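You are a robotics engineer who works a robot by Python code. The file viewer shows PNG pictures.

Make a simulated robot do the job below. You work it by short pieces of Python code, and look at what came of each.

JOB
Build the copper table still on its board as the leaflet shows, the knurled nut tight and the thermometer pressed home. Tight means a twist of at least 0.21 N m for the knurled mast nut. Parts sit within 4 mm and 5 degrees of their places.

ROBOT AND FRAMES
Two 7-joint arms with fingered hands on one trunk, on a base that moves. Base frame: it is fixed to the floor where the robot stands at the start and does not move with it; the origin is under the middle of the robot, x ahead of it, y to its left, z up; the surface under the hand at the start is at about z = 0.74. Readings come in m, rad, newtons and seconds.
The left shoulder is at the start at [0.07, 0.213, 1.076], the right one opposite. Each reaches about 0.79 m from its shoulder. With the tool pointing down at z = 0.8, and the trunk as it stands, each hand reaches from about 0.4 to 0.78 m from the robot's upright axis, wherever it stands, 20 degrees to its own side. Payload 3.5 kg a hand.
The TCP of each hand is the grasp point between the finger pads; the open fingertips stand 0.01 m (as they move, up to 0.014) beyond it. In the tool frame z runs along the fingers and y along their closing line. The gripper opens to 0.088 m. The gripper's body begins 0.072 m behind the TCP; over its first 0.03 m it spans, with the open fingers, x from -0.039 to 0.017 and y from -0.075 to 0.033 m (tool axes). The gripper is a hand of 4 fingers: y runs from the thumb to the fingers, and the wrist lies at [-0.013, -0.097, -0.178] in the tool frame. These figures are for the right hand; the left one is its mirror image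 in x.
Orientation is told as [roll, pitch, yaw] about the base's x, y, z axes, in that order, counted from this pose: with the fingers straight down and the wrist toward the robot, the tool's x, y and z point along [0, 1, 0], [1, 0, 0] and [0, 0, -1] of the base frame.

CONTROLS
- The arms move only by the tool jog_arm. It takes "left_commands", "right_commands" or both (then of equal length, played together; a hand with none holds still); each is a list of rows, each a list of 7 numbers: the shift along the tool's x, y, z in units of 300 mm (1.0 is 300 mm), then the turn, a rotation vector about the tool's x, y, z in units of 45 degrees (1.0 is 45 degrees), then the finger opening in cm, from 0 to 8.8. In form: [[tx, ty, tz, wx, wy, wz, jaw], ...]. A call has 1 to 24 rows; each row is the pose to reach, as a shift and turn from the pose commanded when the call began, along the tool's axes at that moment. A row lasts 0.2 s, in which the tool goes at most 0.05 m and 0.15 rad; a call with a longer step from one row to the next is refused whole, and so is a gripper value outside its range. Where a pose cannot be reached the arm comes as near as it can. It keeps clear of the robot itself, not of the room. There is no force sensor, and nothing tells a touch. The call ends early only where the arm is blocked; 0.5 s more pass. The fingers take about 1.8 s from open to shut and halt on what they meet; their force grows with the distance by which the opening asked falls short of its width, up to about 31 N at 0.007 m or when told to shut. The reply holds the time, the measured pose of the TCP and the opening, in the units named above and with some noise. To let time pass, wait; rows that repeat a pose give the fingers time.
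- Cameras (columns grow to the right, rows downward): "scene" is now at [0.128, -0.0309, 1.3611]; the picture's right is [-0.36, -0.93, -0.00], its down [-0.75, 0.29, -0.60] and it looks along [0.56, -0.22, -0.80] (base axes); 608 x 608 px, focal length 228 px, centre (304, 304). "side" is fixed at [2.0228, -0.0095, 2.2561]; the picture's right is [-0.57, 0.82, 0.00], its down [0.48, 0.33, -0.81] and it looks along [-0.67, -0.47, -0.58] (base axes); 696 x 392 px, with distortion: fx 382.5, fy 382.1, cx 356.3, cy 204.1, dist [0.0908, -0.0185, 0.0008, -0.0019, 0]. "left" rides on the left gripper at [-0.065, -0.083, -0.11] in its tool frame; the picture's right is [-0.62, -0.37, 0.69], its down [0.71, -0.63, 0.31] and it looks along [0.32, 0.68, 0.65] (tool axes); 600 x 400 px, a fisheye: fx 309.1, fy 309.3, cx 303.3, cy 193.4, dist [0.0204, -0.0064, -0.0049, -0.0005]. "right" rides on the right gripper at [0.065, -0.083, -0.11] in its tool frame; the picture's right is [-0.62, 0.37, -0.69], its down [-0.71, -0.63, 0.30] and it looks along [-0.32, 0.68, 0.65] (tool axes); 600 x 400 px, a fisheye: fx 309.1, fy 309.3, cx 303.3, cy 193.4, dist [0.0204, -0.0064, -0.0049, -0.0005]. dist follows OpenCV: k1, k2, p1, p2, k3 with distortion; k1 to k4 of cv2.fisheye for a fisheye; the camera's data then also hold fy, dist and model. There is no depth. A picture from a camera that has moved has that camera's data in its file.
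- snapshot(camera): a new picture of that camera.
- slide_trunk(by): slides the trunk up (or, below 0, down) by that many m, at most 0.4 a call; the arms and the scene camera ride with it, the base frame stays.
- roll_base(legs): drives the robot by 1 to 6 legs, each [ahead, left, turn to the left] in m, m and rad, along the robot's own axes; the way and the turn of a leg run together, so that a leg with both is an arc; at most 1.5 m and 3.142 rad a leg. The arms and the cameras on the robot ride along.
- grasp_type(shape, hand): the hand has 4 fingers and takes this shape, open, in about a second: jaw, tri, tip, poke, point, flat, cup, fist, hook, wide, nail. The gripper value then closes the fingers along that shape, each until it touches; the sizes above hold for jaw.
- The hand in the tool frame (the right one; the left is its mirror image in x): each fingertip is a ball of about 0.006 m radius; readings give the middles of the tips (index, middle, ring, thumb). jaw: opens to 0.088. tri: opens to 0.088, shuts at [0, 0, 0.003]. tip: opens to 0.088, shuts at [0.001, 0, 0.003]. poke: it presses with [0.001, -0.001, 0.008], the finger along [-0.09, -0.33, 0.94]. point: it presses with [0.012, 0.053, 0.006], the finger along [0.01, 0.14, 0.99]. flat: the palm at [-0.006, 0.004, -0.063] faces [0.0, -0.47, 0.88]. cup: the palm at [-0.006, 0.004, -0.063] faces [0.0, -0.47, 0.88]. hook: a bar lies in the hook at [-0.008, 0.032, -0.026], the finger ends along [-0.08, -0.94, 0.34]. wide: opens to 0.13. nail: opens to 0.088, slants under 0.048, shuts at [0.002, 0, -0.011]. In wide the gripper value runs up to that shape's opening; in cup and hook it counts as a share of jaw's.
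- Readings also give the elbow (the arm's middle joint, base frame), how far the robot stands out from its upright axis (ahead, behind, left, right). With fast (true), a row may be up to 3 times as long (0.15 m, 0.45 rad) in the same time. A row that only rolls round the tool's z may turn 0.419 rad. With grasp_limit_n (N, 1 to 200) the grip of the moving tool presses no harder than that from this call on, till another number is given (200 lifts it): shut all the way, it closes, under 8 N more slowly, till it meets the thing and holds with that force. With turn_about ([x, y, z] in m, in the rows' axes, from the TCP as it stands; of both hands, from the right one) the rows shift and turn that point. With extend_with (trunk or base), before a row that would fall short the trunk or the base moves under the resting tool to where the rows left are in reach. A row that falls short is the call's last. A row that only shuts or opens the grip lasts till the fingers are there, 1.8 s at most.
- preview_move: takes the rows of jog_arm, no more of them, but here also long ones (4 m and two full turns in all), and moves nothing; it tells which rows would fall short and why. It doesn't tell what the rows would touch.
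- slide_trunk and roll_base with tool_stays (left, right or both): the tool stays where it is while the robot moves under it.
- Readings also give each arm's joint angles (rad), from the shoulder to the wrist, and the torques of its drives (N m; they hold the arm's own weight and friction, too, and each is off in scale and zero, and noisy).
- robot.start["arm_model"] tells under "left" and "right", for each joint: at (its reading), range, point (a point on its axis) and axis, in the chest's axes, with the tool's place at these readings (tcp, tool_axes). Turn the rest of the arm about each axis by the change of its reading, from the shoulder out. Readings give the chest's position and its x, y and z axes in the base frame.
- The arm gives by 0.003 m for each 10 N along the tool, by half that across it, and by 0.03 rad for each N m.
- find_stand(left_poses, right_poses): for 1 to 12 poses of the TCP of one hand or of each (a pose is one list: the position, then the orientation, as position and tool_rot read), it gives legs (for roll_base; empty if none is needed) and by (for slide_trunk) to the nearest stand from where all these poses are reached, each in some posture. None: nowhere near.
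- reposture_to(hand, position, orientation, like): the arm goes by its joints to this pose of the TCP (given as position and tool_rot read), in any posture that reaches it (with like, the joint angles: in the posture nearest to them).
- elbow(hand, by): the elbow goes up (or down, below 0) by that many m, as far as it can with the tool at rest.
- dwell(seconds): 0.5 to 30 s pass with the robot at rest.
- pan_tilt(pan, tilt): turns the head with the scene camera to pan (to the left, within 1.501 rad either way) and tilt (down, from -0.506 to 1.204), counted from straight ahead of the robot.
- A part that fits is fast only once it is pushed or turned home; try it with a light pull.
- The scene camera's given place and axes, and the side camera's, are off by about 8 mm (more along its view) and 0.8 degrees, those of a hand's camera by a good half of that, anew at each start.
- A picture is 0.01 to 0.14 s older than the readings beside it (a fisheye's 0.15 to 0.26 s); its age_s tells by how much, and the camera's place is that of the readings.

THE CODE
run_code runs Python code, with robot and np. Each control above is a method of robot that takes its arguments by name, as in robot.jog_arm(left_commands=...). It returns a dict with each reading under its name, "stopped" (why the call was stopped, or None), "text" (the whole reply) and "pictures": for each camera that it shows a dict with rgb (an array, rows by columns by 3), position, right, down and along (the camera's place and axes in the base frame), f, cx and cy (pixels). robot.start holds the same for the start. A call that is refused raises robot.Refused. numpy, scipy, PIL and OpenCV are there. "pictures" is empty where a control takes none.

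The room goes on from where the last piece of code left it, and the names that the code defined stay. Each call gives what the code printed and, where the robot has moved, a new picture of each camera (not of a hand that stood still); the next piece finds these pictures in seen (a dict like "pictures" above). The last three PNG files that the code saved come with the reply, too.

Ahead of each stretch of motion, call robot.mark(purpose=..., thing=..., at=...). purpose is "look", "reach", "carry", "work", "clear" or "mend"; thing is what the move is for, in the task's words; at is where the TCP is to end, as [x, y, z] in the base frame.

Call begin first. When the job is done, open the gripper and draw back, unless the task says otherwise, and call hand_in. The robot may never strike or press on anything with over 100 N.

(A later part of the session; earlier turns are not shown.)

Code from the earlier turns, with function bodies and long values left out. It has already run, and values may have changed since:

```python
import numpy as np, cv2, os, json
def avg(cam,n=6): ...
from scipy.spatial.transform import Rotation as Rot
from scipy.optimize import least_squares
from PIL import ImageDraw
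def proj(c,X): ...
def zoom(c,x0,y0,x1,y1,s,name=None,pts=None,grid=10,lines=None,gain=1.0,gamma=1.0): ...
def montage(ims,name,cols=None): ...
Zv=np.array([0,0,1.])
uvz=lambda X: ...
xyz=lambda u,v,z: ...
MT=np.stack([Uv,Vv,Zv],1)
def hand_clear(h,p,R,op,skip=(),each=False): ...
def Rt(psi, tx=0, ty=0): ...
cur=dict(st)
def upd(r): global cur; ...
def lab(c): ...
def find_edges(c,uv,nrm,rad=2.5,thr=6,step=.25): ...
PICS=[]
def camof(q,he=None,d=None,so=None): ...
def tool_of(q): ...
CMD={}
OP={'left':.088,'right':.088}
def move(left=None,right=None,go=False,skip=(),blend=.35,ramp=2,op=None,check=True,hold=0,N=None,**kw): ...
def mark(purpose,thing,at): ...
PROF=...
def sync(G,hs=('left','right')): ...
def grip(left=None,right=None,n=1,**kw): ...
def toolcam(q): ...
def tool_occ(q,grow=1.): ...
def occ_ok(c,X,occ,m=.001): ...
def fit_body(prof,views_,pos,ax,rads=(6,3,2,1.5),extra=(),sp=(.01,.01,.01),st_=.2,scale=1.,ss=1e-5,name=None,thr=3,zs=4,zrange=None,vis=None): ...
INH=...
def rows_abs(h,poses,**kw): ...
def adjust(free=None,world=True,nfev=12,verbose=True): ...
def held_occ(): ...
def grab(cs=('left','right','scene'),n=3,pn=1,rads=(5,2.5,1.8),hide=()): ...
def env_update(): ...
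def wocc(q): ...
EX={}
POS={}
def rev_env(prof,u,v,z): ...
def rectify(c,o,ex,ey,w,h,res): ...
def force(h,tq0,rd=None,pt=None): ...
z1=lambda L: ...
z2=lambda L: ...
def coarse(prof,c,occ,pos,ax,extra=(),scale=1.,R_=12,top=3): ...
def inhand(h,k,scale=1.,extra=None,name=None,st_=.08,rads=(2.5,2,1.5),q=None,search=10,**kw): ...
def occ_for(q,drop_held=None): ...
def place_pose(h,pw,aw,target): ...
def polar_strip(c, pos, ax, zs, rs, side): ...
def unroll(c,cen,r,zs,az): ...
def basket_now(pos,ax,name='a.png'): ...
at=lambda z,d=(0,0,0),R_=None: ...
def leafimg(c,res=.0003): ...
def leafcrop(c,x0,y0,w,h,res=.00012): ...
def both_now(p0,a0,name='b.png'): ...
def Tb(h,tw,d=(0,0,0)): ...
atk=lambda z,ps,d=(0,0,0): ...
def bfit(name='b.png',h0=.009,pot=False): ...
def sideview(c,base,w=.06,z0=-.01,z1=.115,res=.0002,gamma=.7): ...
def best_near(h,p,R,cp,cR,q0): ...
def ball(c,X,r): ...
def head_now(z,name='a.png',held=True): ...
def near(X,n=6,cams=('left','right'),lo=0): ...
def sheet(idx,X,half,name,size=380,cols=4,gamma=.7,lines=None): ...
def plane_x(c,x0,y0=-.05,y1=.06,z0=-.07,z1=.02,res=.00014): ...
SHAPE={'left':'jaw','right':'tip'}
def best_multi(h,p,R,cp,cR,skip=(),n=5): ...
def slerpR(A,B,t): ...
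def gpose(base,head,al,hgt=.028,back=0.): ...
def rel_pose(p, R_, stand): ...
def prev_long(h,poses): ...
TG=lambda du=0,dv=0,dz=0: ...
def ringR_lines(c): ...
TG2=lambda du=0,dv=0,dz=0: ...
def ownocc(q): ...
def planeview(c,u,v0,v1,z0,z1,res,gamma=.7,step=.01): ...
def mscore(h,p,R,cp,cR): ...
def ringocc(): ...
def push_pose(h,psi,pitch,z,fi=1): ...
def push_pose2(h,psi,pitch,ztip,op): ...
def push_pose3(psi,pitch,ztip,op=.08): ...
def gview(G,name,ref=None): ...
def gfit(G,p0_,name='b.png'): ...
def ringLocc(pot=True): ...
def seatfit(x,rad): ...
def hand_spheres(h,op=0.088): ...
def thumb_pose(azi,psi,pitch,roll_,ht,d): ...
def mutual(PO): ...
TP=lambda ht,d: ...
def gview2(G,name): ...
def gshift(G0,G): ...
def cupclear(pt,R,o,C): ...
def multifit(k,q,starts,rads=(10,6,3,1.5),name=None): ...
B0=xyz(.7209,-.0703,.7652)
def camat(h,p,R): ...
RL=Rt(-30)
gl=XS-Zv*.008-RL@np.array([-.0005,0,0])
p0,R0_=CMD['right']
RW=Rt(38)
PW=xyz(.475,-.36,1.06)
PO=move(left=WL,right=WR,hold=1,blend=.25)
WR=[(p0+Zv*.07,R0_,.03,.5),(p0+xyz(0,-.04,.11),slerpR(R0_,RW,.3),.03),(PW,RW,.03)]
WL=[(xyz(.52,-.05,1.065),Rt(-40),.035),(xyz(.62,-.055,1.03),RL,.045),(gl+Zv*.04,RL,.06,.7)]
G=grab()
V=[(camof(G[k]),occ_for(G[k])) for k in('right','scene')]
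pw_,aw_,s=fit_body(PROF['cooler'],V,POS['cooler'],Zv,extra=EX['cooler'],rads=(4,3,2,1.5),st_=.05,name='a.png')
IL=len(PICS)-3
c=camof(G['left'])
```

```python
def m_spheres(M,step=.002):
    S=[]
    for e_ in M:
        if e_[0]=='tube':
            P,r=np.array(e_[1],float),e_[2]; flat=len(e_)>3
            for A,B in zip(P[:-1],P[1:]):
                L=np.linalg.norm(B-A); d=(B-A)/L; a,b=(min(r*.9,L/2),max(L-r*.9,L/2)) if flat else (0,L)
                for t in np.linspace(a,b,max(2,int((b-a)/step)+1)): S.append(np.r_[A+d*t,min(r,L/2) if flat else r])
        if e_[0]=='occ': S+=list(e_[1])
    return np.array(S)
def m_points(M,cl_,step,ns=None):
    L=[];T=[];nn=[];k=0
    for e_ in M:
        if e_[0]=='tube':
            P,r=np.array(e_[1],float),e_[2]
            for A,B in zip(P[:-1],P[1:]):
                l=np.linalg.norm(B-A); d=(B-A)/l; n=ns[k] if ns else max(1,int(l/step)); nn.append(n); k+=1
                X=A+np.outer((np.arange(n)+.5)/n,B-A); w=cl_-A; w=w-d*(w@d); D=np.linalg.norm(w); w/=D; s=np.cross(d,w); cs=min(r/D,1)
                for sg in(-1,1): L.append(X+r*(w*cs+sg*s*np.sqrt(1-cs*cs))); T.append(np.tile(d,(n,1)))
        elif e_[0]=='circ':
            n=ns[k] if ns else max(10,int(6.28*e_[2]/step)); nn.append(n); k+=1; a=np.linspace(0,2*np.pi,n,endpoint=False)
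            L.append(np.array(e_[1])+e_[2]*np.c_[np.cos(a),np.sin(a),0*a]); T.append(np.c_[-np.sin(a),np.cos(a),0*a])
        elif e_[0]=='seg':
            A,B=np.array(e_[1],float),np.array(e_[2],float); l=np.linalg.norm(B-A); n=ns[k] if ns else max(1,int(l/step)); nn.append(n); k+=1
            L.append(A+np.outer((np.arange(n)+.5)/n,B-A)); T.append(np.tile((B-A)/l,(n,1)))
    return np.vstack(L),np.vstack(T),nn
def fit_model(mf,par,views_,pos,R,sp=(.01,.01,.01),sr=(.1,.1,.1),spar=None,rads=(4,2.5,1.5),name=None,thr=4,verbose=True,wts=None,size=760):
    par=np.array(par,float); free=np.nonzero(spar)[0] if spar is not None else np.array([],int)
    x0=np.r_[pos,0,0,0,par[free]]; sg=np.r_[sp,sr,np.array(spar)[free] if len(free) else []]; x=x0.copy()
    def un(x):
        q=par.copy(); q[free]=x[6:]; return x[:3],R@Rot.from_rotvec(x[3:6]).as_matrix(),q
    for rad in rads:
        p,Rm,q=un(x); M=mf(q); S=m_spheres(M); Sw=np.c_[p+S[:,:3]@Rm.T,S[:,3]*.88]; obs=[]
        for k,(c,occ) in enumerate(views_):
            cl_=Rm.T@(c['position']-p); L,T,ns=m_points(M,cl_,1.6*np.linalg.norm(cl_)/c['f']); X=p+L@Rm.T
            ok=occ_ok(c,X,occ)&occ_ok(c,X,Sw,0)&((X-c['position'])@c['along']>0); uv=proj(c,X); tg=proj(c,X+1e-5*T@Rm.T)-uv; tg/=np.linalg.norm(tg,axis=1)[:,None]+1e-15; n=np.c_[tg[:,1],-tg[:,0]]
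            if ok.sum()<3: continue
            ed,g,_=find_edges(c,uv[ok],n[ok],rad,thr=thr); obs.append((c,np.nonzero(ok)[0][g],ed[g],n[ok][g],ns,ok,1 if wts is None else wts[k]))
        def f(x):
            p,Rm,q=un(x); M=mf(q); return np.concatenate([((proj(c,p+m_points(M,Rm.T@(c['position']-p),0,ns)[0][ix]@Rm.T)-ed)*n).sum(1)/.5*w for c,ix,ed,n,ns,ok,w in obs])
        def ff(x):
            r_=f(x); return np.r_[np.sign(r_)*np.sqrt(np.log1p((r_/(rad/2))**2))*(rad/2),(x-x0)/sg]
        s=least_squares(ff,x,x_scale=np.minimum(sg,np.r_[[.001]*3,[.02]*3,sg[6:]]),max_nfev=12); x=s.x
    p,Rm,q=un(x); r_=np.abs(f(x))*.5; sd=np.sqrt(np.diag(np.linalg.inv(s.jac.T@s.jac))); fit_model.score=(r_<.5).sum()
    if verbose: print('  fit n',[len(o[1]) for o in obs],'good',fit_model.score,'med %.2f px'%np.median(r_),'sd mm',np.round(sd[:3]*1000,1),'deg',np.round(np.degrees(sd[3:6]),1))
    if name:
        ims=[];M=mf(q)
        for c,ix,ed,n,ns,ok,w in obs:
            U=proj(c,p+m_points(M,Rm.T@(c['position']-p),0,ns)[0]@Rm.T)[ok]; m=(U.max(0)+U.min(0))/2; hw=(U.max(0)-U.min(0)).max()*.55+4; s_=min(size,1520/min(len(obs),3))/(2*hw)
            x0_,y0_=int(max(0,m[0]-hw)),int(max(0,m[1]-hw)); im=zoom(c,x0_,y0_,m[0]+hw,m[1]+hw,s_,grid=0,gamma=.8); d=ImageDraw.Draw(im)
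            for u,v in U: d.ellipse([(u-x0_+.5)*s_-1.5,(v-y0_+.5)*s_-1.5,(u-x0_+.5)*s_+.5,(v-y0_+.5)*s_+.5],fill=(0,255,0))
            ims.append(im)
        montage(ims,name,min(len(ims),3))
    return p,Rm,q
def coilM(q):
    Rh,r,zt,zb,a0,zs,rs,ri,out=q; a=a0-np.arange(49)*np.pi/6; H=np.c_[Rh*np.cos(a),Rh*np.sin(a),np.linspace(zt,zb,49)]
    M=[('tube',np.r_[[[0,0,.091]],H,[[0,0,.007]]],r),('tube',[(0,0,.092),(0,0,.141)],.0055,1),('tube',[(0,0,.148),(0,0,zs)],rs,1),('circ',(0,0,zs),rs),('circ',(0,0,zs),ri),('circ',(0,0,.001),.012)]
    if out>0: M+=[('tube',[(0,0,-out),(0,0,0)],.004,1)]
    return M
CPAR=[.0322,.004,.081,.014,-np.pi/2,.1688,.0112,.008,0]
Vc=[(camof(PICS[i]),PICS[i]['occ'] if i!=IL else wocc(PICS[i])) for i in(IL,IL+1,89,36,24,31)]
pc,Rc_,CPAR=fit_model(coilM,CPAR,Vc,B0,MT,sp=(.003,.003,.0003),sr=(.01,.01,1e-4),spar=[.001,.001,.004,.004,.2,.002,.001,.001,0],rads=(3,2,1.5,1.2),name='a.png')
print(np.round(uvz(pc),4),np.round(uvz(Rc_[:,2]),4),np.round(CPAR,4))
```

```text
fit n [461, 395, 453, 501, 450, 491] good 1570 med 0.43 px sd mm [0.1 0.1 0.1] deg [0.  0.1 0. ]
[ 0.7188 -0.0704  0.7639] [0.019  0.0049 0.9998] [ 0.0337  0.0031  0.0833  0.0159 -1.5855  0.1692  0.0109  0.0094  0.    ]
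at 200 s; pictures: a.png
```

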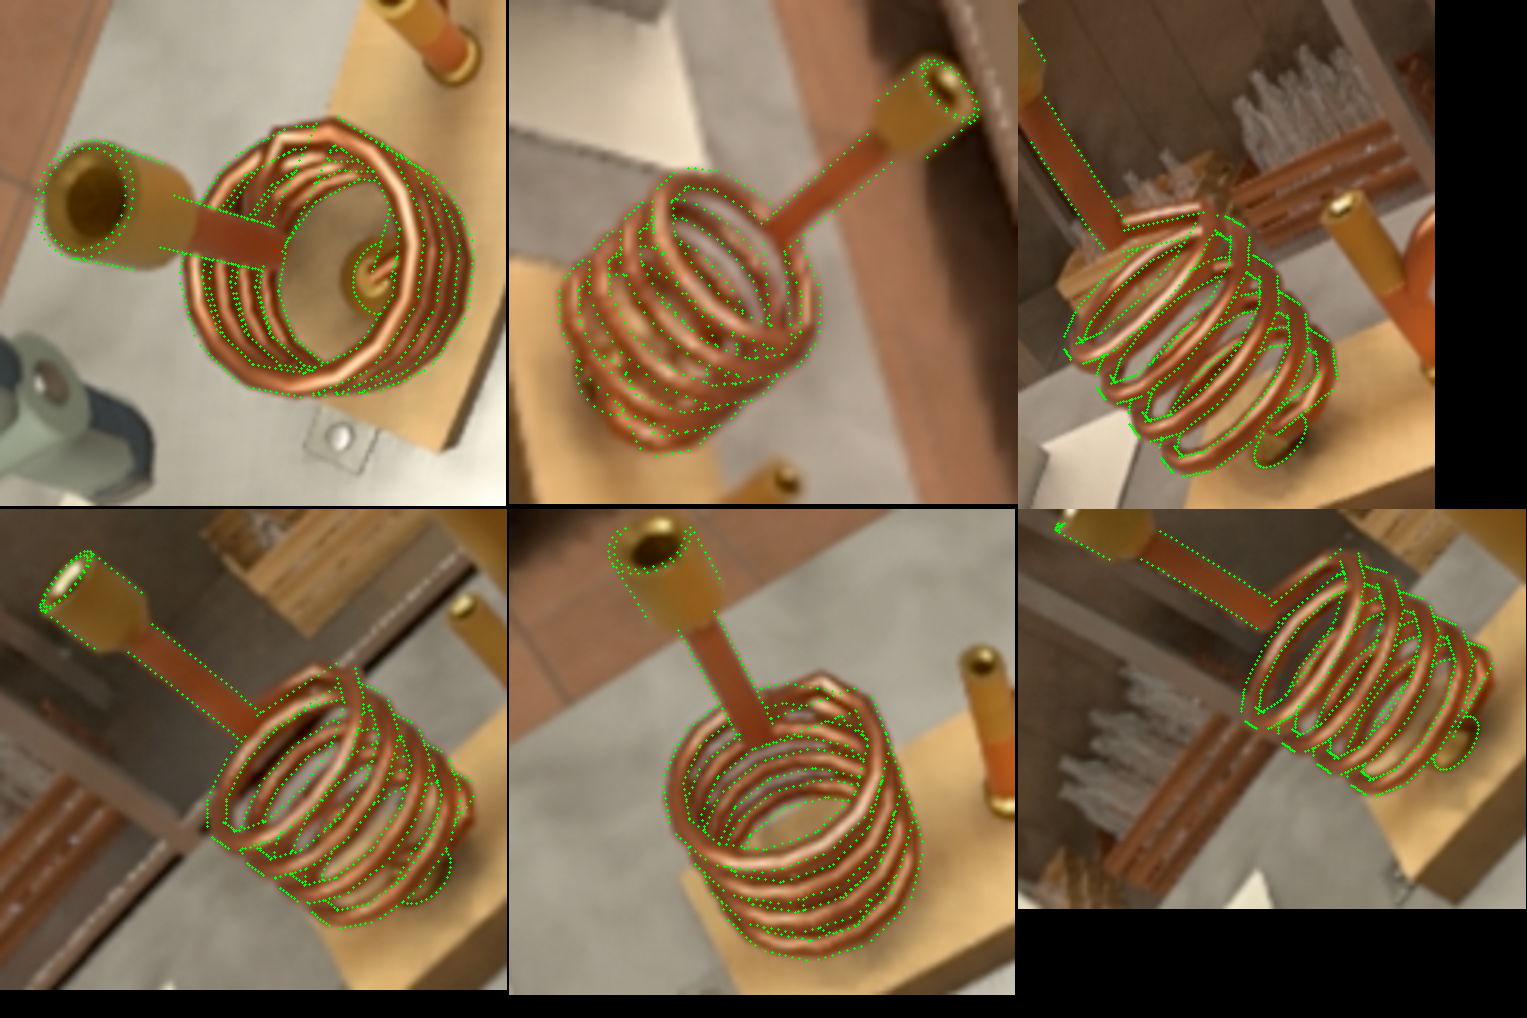

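```python
PROF['sock']=[(.0055,.094),(.0055,.141),(.0065,.1415),(.011,.148),(.011,.1688)]; EX['sock']=[]
ps,as_,s=fit_body(PROF['sock'],Vc[:2]+Vc[3:5],B0,Zv,sp=(.003,.003,.003),st_=.01,rads=(5,3,2,1.5),name='a.png'); print(np.round(uvz(ps),4),np.round(uvz(as_),4),np.round(uvz(ps+as_*.1688),4))
c=Vc[0][0]; montage([rectify(c,B0+xyz(.05,.05,z),xyz(0,-1,0),xyz(-1,0,0),.1,.1,.00015) for z in(.078,.1688)],'b.png',2)
```

```text
fit n [101, 52, 81, 64] med 0.33 px sd mm [0.5 0.3 0.2] deg [0.1 0.2] scale 1.000
[ 0.7188 -0.0699  0.764 ] [9.8e-03 6.0e-04 1.0e+00] [ 0.7205 -0.0698  0.9328]
at 200 s; pictures: a.png, b.png
```

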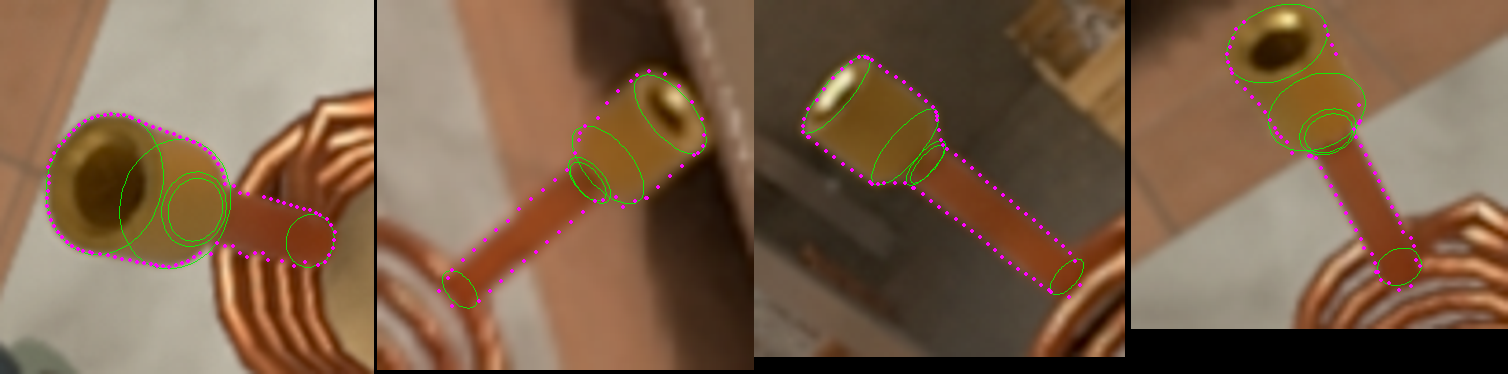

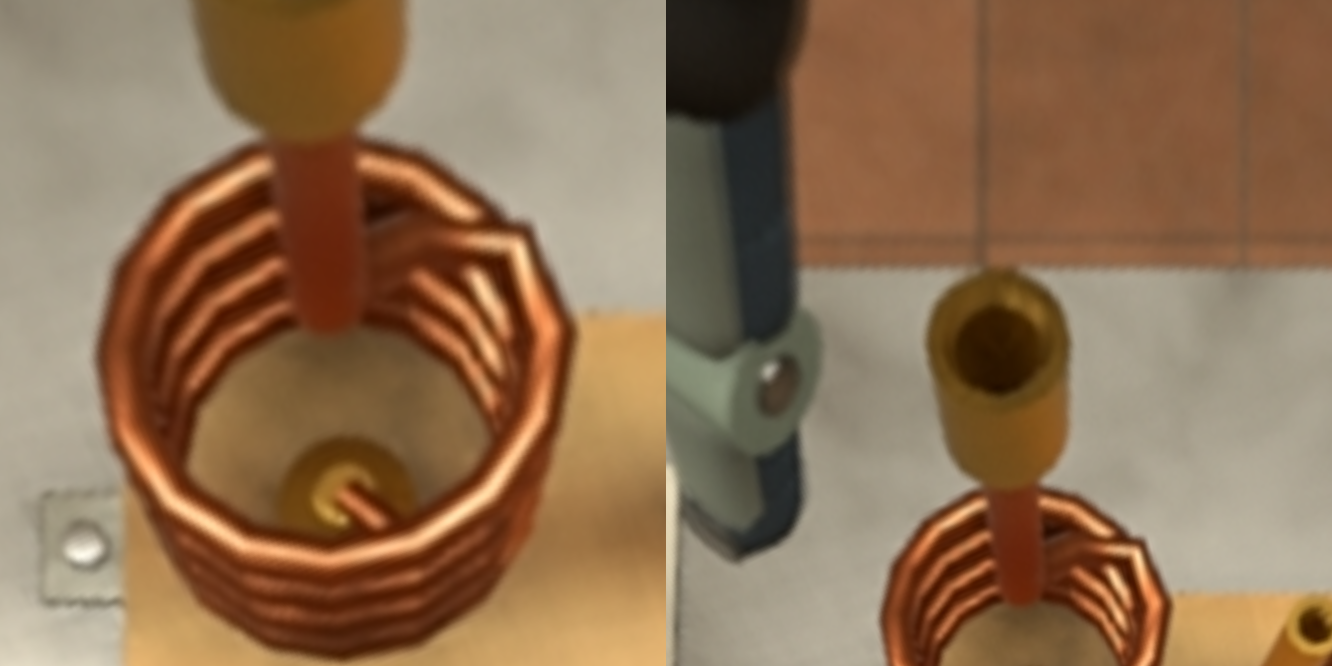

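```python
def coilM(q):
    Rh,r,zt,zb,a0,zs,rs,ri,out=q; a=a0-np.arange(51)*np.pi/6; H=np.c_[Rh*np.cos(a),Rh*np.sin(a),np.linspace(zt,zb,51)]
    M=[('tube',np.r_[[[0,0,.092]],H,[[0,0,.008]]],r),('tube',[(0,0,.094),(0,0,.141)],.0055,1),('tube',[(0,0,.148),(0,0,zs)],rs,1),('circ',(0,0,zs),rs),('circ',(0,0,.002),.012),('occ',[(0,0,.146,.008),(0,0,.143,.007)])]
    if out>0: M+=[('tube',[(0,0,-out),(0,0,0)],.004,1)]
    return M
CPAR=[.0328,.0035,.0845,.0145,-np.pi/3,.1688,.011,.008,0]; B0=xyz(.7203,-.0699,.764)
pc,Rc_,CPAR=fit_model(coilM,CPAR,Vc,B0,MT,sp=(.001,.001,.0001),sr=(.003,.003,1e-4),spar=[.0005,.0002,.003,.003,.03,0,0,0,0],rads=(1.5,1.2,1.),name='a.png')
print(np.round(uvz(pc),4),np.round(uvz(Rc_[:,2]),4),np.round(CPAR,4))
XS=xyz(.7205,-.0698,.9328); gl=XS-Zv*.008-RL@np.array([-.0005,0,0])
mark('reach','coil',gl)
r=move(left=[(gl+Zv*.015,RL,.052,.6),(gl,RL,.036,.3)],go=True,skip=('coil',),hold=1)
q={'cam':'left','raw':avg('left',3),'rd':dict(cur)}; lab(q['raw']); p0,R0_=CMD['left']
p,a,s=fit_body(PROF['sock'],[(toolcam(q),tool_occ(q))],R0_.T@(XS-Zv*.1688-p0),R0_.T@Zv,st_=.004,sp=(.004,.004,.001),rads=(5,3,1.5),name='b.png'); print('top in tool',np.round(p+a*.1688,4),np.round(a,3),cur['left_fingertips'])
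```

```text
fit n [440, 340, 436, 451, 371, 419] good 1524 med 0.39 px sd mm [0.1 0.1 0.1] deg [0.  0.1 0. ]
[ 0.7193 -0.0701  0.764 ] [0.0065 0.0015 1.    ] [ 0.0334  0.0033  0.0853  0.0148 -1.0489  0.1688  0.011   0.008   0.    ]
left 7 rows; hand (0.087, 'mast', 5) arm (0.101, 'head', 6) held (9.0,) ikerr 0.0000 margin 0.53 [ 1.95  0.16  0.84  0.85  0.57 -0.49 -1.02]
left at [ 0.7207 -0.0694  0.9248] read-cmd mm [-2.3 -1.1 -0. ] mrad [ 1. -0.  0.] w 0.0341 t 202.0
NOTE ["left joints allow a turn about the tool's z of: [0.524, -0.873]"]
  fit n [96] med 0.23 px sd mm [0.5 0.6 0.4] deg [0.2 0.2] scale 1.000
top in tool [ 0.0019  0.0027 -0.0065] [ 0.001 -0.    -1.   ] [[0.0006, 0.0221, 0.0029], [0.0071, -0.0023, -0.0403], [0.0199, -0.0057, -0.0455], [-0.0004, -0.024, 0.0012]]
at 202 s; pictures: scene, left, side, a.png, b.png
```

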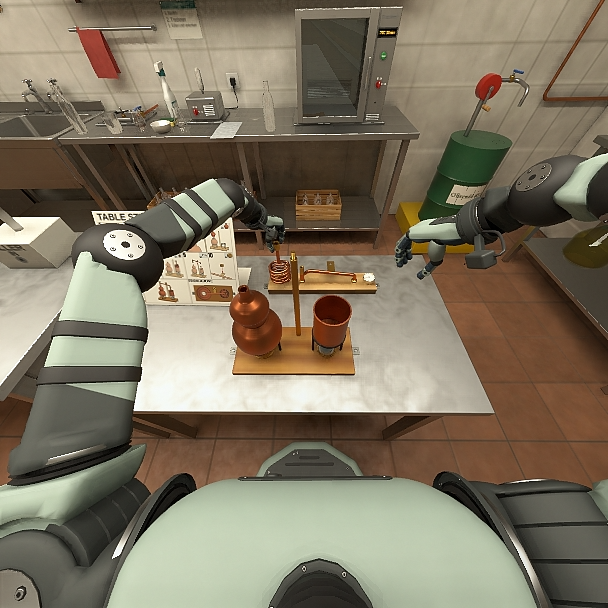

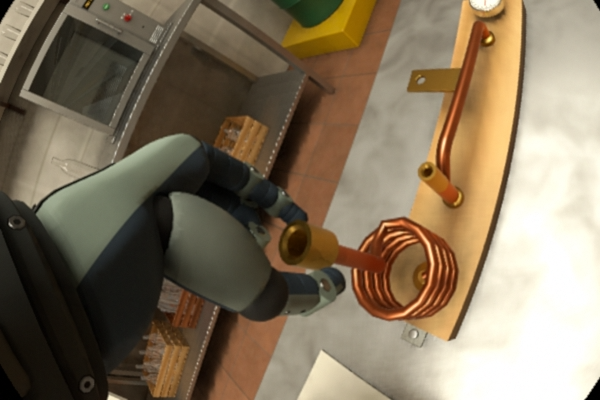

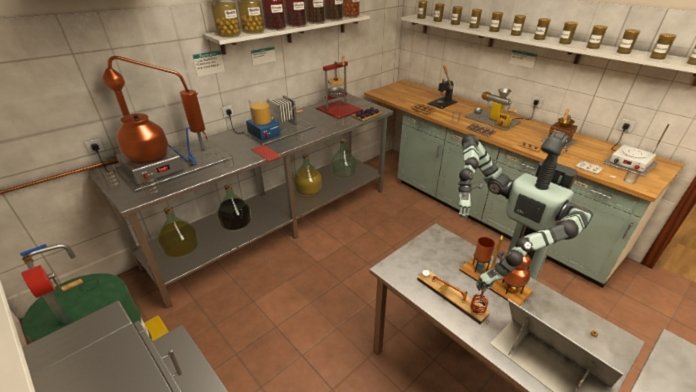

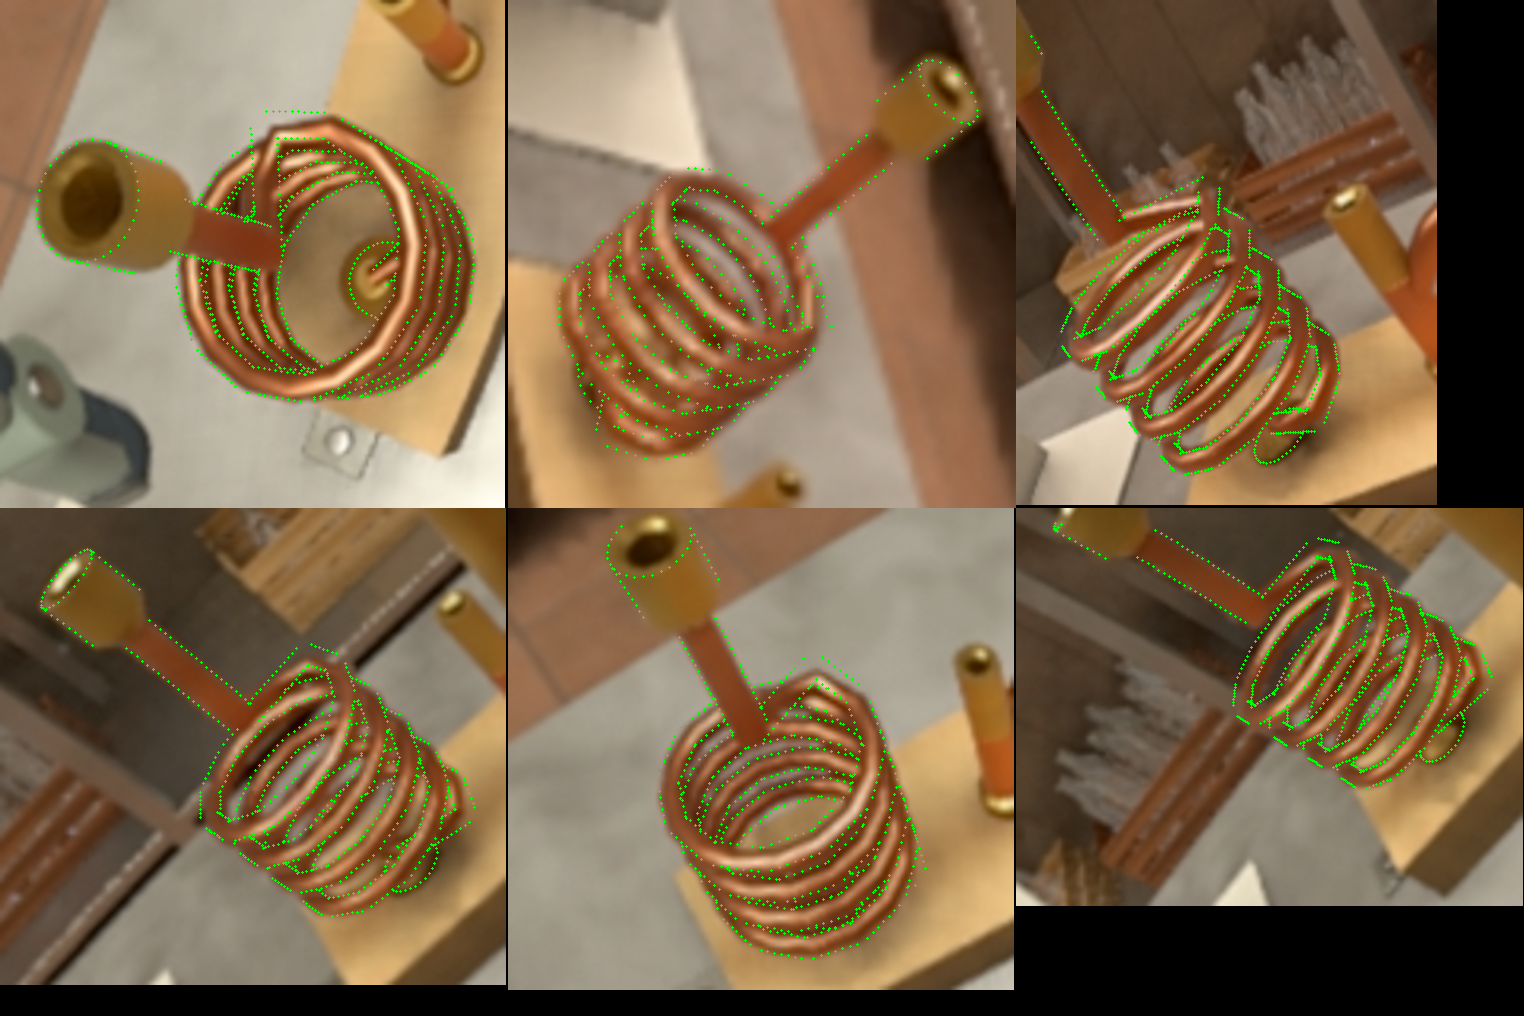

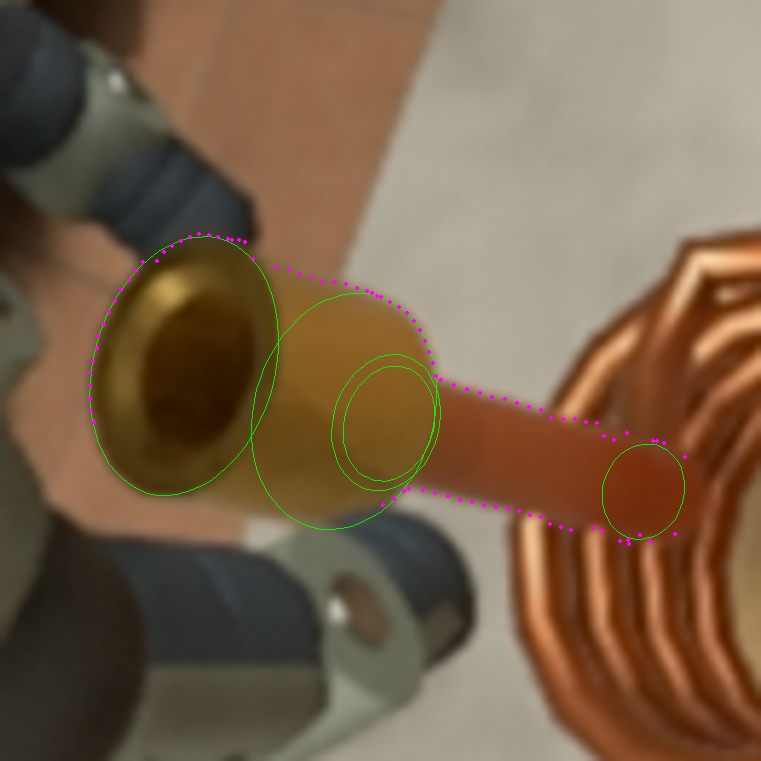

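```python
p0,R0_=CMD['left']; p1=p0+R0_@np.array([.001,.002,.001])
r=rows_abs('left',[(p1,R0_,.029),(p1,R0_,.0)],grasp_limit_n=13); print(cur['left_fingertips'])
def sockfit(name=None,h='left',rads=(4,2.5,1.5)):
    q={'cam':h,'raw':avg(h,3),'rd':dict(cur)}; lab(q['raw']); p,a=INH[h]
    p,a,s=fit_body(PROF['sock'],[(toolcam(q),tool_occ(q))],p,a,st_=.05,sp=(.006,.006,.002),rads=rads,name=name); INH[h]=(p,a); print('top in tool',np.round(p+a*.1688,4),np.round(a,3),cur[h+'_fingertips']); return q
INH['left']=(np.array([0,0,.1608]),np.array([0,0,-1.])); q=sockfit()
mark('carry','coil',xyz(.46,-.2198,1.0135))
r=move(left=[(p1+Zv*.015,R0_,0,.15)],go=True,skip=('coil',),hold=2,op=.02)
q=sockfit('a.png')
```

```text
left at [ 0.723  -0.0695  0.9238] read-cmd [-1.  -3.9 -0. ] [ 1. -0.  0.] w 0.02 tq [18.27, -0.24, 3.09, -4.56, -0.65, 0.03, 0.15] t 203.7
[[-0.0001, 0.0135, 0.0032], [0.0067, -0.0034, -0.0439], [0.0209, -0.0063, -0.0502], [-0.0003, -0.0147, 0.0019]]
  fit n [99] med 0.26 px sd mm [0.4 0.6 0.4] deg [0.4 0.2] scale 1.000
top in tool [-0.      0.0041 -0.0074] [ 0.026  0.068 -0.997] [[-0.0001, 0.0135, 0.0032], [0.0067, -0.0034, -0.0439], [0.0209, -0.0063, -0.0502], [-0.0003, -0.0147, 0.0019]]
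left 7 rows; hand (0.089, 'mast', 0) arm (0.099, 'head', 0) held (9.0,) ikerr 0.0000 margin 0.54 [ 1.97  0.14  0.82  0.82  0.57 -0.53 -1.01]
left at [ 0.723  -0.0695  0.9388] read-cmd mm [ 0.9 -0.3  0.7] mrad [ 1. -0.  0.] w 0.018 t 205.2
NOTE ["left joints allow a turn about the tool's z of: [0.524, -0.873]"]
  fit n [85] med 0.37 px sd mm [0.8 1.1 0.9] deg [0.5 0.4] scale 1.000
top in tool [-0.0013  0.0061 -0.0043] [ 0.029  0.09  -0.996] [[-0.0007, 0.0135, 0.0037], [0.0073, -0.0024, -0.0487], [0.0214, -0.0036, -0.0547], [-0.0007, -0.0152, 0.0018]]
at 205 s; pictures: scene, left, side, a.png
```

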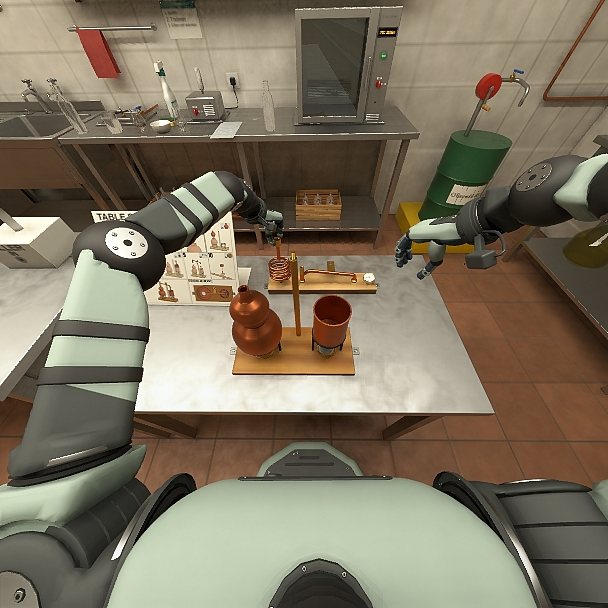

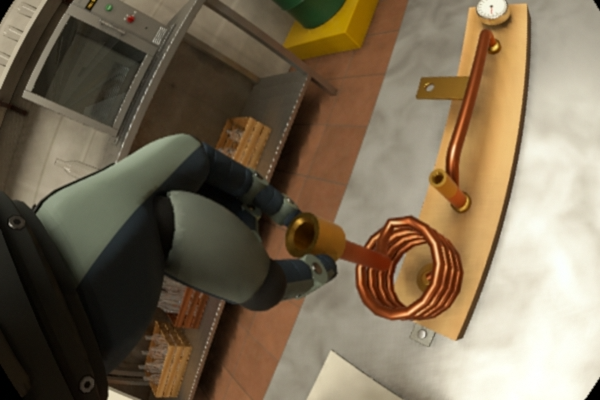

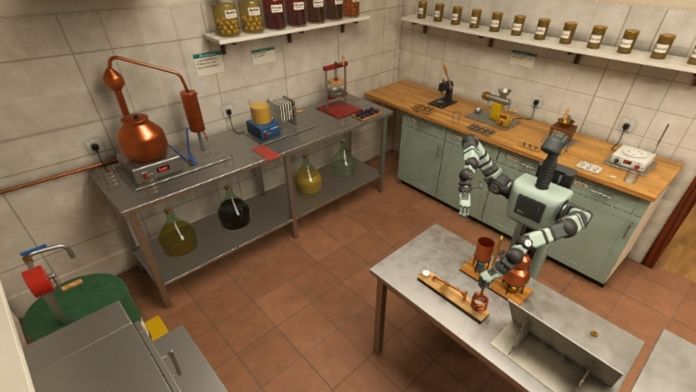

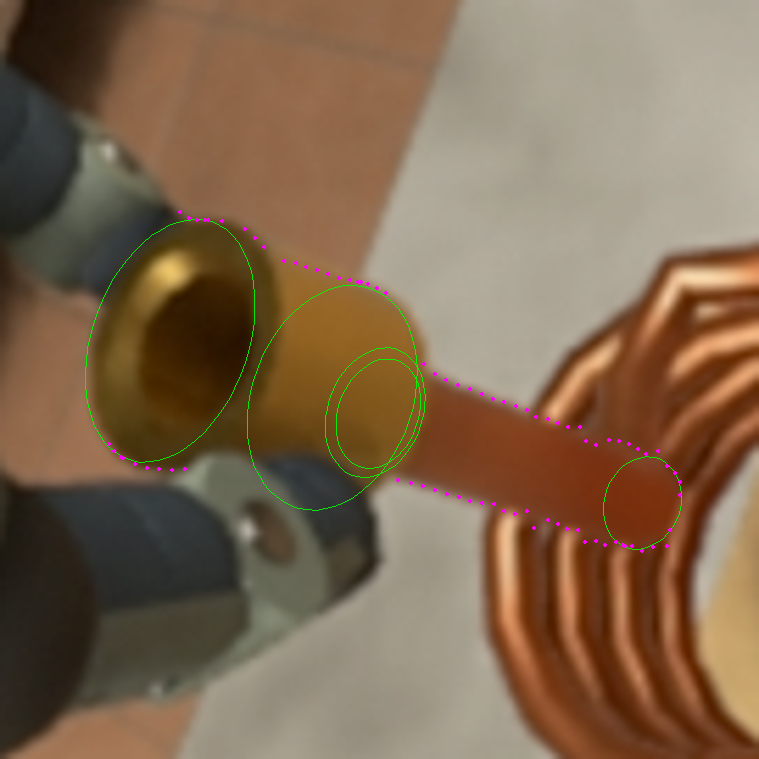

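```python
G=grab(); pt,Rt_=tool_of(G['left']); print(np.round(uvz(pt),4))
def coilfit(G,p,R,name='a.png',keys=('left','right','scene'),starts=((0,0,0),),rads=(4,2.5,1.5,1.2)):
    V=[(camof(G[k]),wocc(G[k]) if k=='left' else occ_for(G[k])) for k in keys]; res=[]
    for d in starts:
        o=fit_model(coilM,CPAR,V,p+xyz(*d),R,sp=(.01,.01,.01),sr=(.05,.05,.03),rads=rads,verbose=False); res.append((fit_model.score,o))
    res.sort(key=lambda x:-x[0]); print([(int(s),np.round(uvz(o[0]),4).tolist()) for s,o in res]); p,R,_=res[0][1]
    p,R,_=fit_model(coilM,CPAR,V,p,R,sp=(.01,.01,.01),sr=(.05,.05,.03),rads=(1.5,1.2),name=name); pt,Rt_=tool_of(G['left'])
    print('base',np.round(uvz(p),4),'axis',np.round(uvz(R[:,2]),3),'yaw %.1f'%np.degrees(np.arctan2(*uvz(R[:,0])[1::-1])),'top',np.round(uvz(p+R[:,2]*.1688),4),'top in tool',np.round(Rt_.T@(p+R[:,2]*.1688-pt),4)); return p,R
pc,Rc_=coilfit(G,B0+Zv*.012,MT,starts=[(0,0,0),(0,0,-.004),(0,0,.003),(-.002,0,-.002),(.002,0,-.002)])
zoom(camof(G['left']),260,190,380,300,9,grid=0,gamma=.6).save('b.png')
```

```text
[(72, 0.08), (113, 0.11), (171, 0.12)]
{'left': [0.6, -0.1, -0.1, 0.1, 0.5, 1.0], 'right': [0.6, 0.6, -0.2, 0.4, -0.3, -0.2], 'scene': [-0.2, -0.0, 0.1, -0.0, 0.0, 0.2]}
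[ 0.7227 -0.0695  0.9384]
[(557, [0.7178, -0.07, 0.7757]), (510, [0.7195, -0.0711, 0.7755]), (491, [0.7197, -0.0706, 0.775]), (480, [0.7197, -0.0696, 0.7732]), (471, [0.7223, -0.0703, 0.7762])]
  fit n [493, 324, 202] good 562 med 0.43 px sd mm [0.1 0.1 0.1] deg [0.  0.1 0.3]
base [ 0.7178 -0.0699  0.7756] axis [-0.003 -0.022  1.   ] yaw -0.9 top [ 0.7173 -0.0736  0.9444] top in tool [-0.0062 -0.0026 -0.006 ]
at 205 s; pictures: a.png, b.png
```

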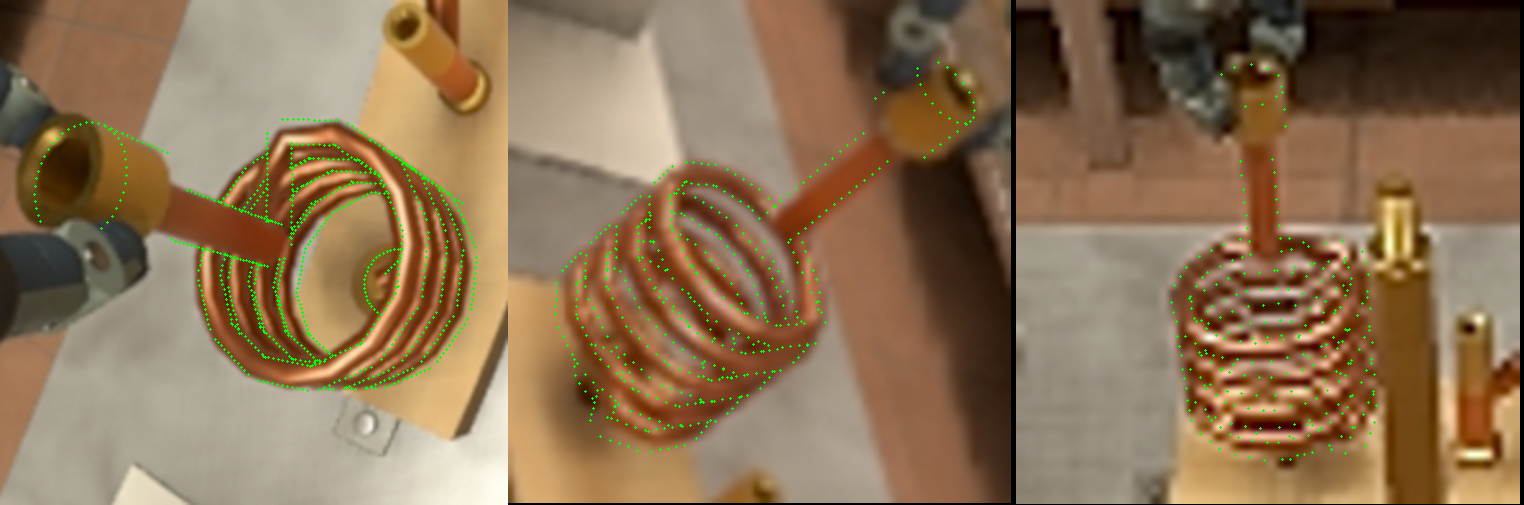

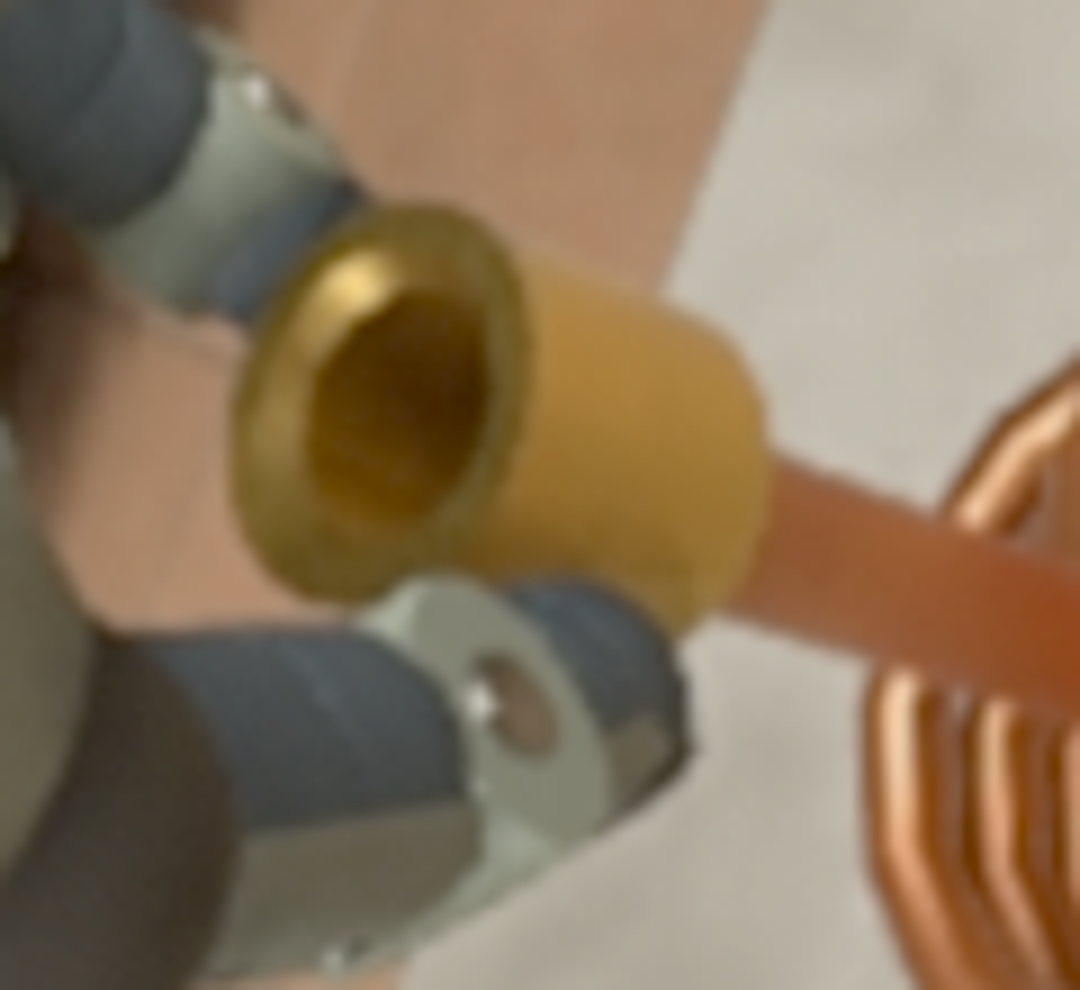

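```python
EX['sock']=[(.011,.1688)]
def sock3(G,p,a,name='a.png',keys=('left','right','scene'),rads=(5,3,2,1.5)):
    V=[(camof(G[k]),wocc(G[k])*[1,1,1,.9] if k=='left' else None) for k in keys]
    p,a,s=fit_body(PROF['sock'],V,p,a,extra=EX['sock'],st_=.05,sp=(.01,.01,.01),rads=rads,name=name); pt,Rt_=tool_of(G['left'])
    print('base',np.round(uvz(p),4),'axis',np.round(uvz(a),3),'top',np.round(uvz(p+a*.1688),4),'top in tool',np.round(Rt_.T@(p+a*.1688-pt),4),np.round(Rt_.T@a,3)); return p,a
a0=xyz(.005,-.02,1); a0/=np.linalg.norm(a0)
ps,as_=sock3(G,xyz(.7205,-.0725,.9455)-a0*.1688,a0)
```

```text
fit n [168, 57, 38] med 0.31 px sd mm [0.6 0.2 0.2] deg [0.1 0.2] scale 1.000
base [ 0.7177 -0.0696  0.7772] axis [ 0.026 -0.027  0.999] top [ 0.7221 -0.0741  0.9459] top in tool [-0.0042  0.0018 -0.0075] [-0.006  0.037 -0.999]
at 205 s; pictures: a.png
```

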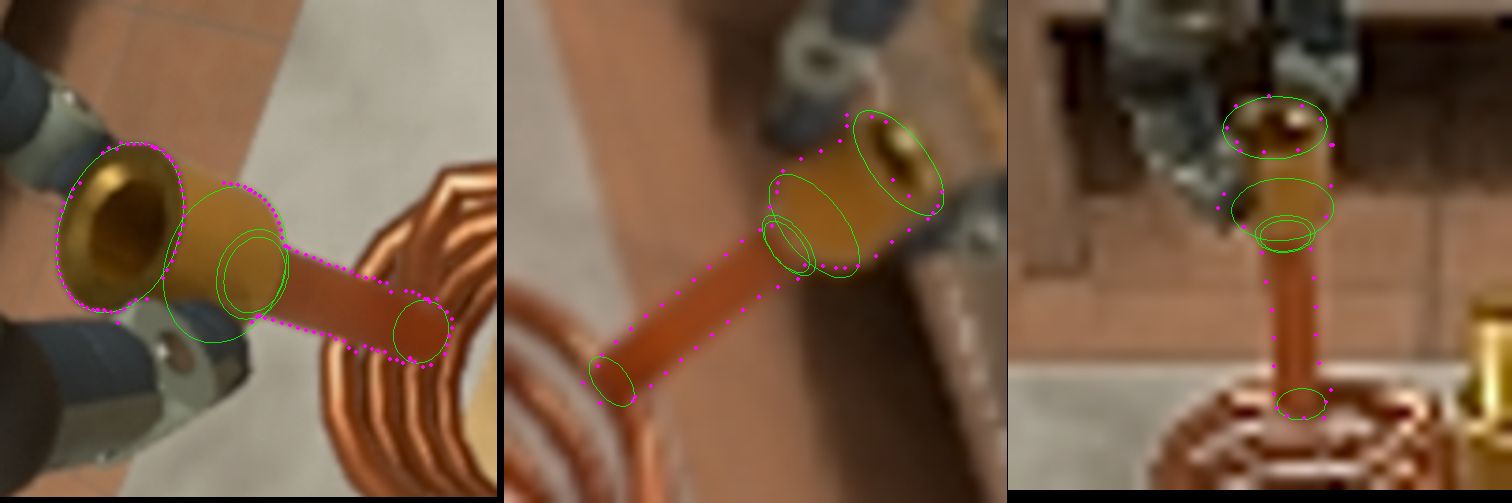

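```python
GA=G; upd(robot.dwell(seconds=.5)); G=grab(); ps,as_=sock3(G,ps,as_); print(cur['left_fingertips'])
montage([zoom(camof(g['left']),270,195,370,290,7,grid=10,gamma=.6) for g in(GA,G)],'b.png',2)
```

```text
[(71, 0.07), (113, 0.1), (171, 0.12)]
{'left': [0.6, -0.2, -0.1, 0.1, 0.5, 1.0], 'right': [0.6, 0.7, -0.1, 0.4, -0.4, -0.1], 'scene': [-0.1, 0.0, 0.1, 0.0, -0.1, 0.2]}
  fit n [166, 60, 39] med 0.30 px sd mm [0.4 0.2 0.2] deg [0.1 0.2] scale 1.000
base [ 0.7174 -0.0696  0.7767] axis [ 0.025 -0.032  0.999] top [ 0.7216 -0.0749  0.9454] top in tool [-0.0052  0.0017 -0.0071] [-0.011  0.039 -0.999]
[[-0.0014, 0.0119, 0.0028], [0.0073, -0.0024, -0.0487], [0.0214, -0.0036, -0.0547], [-0.0007, -0.0152, 0.0018]]
at 206 s; pictures: scene, side, a.png, b.png
```

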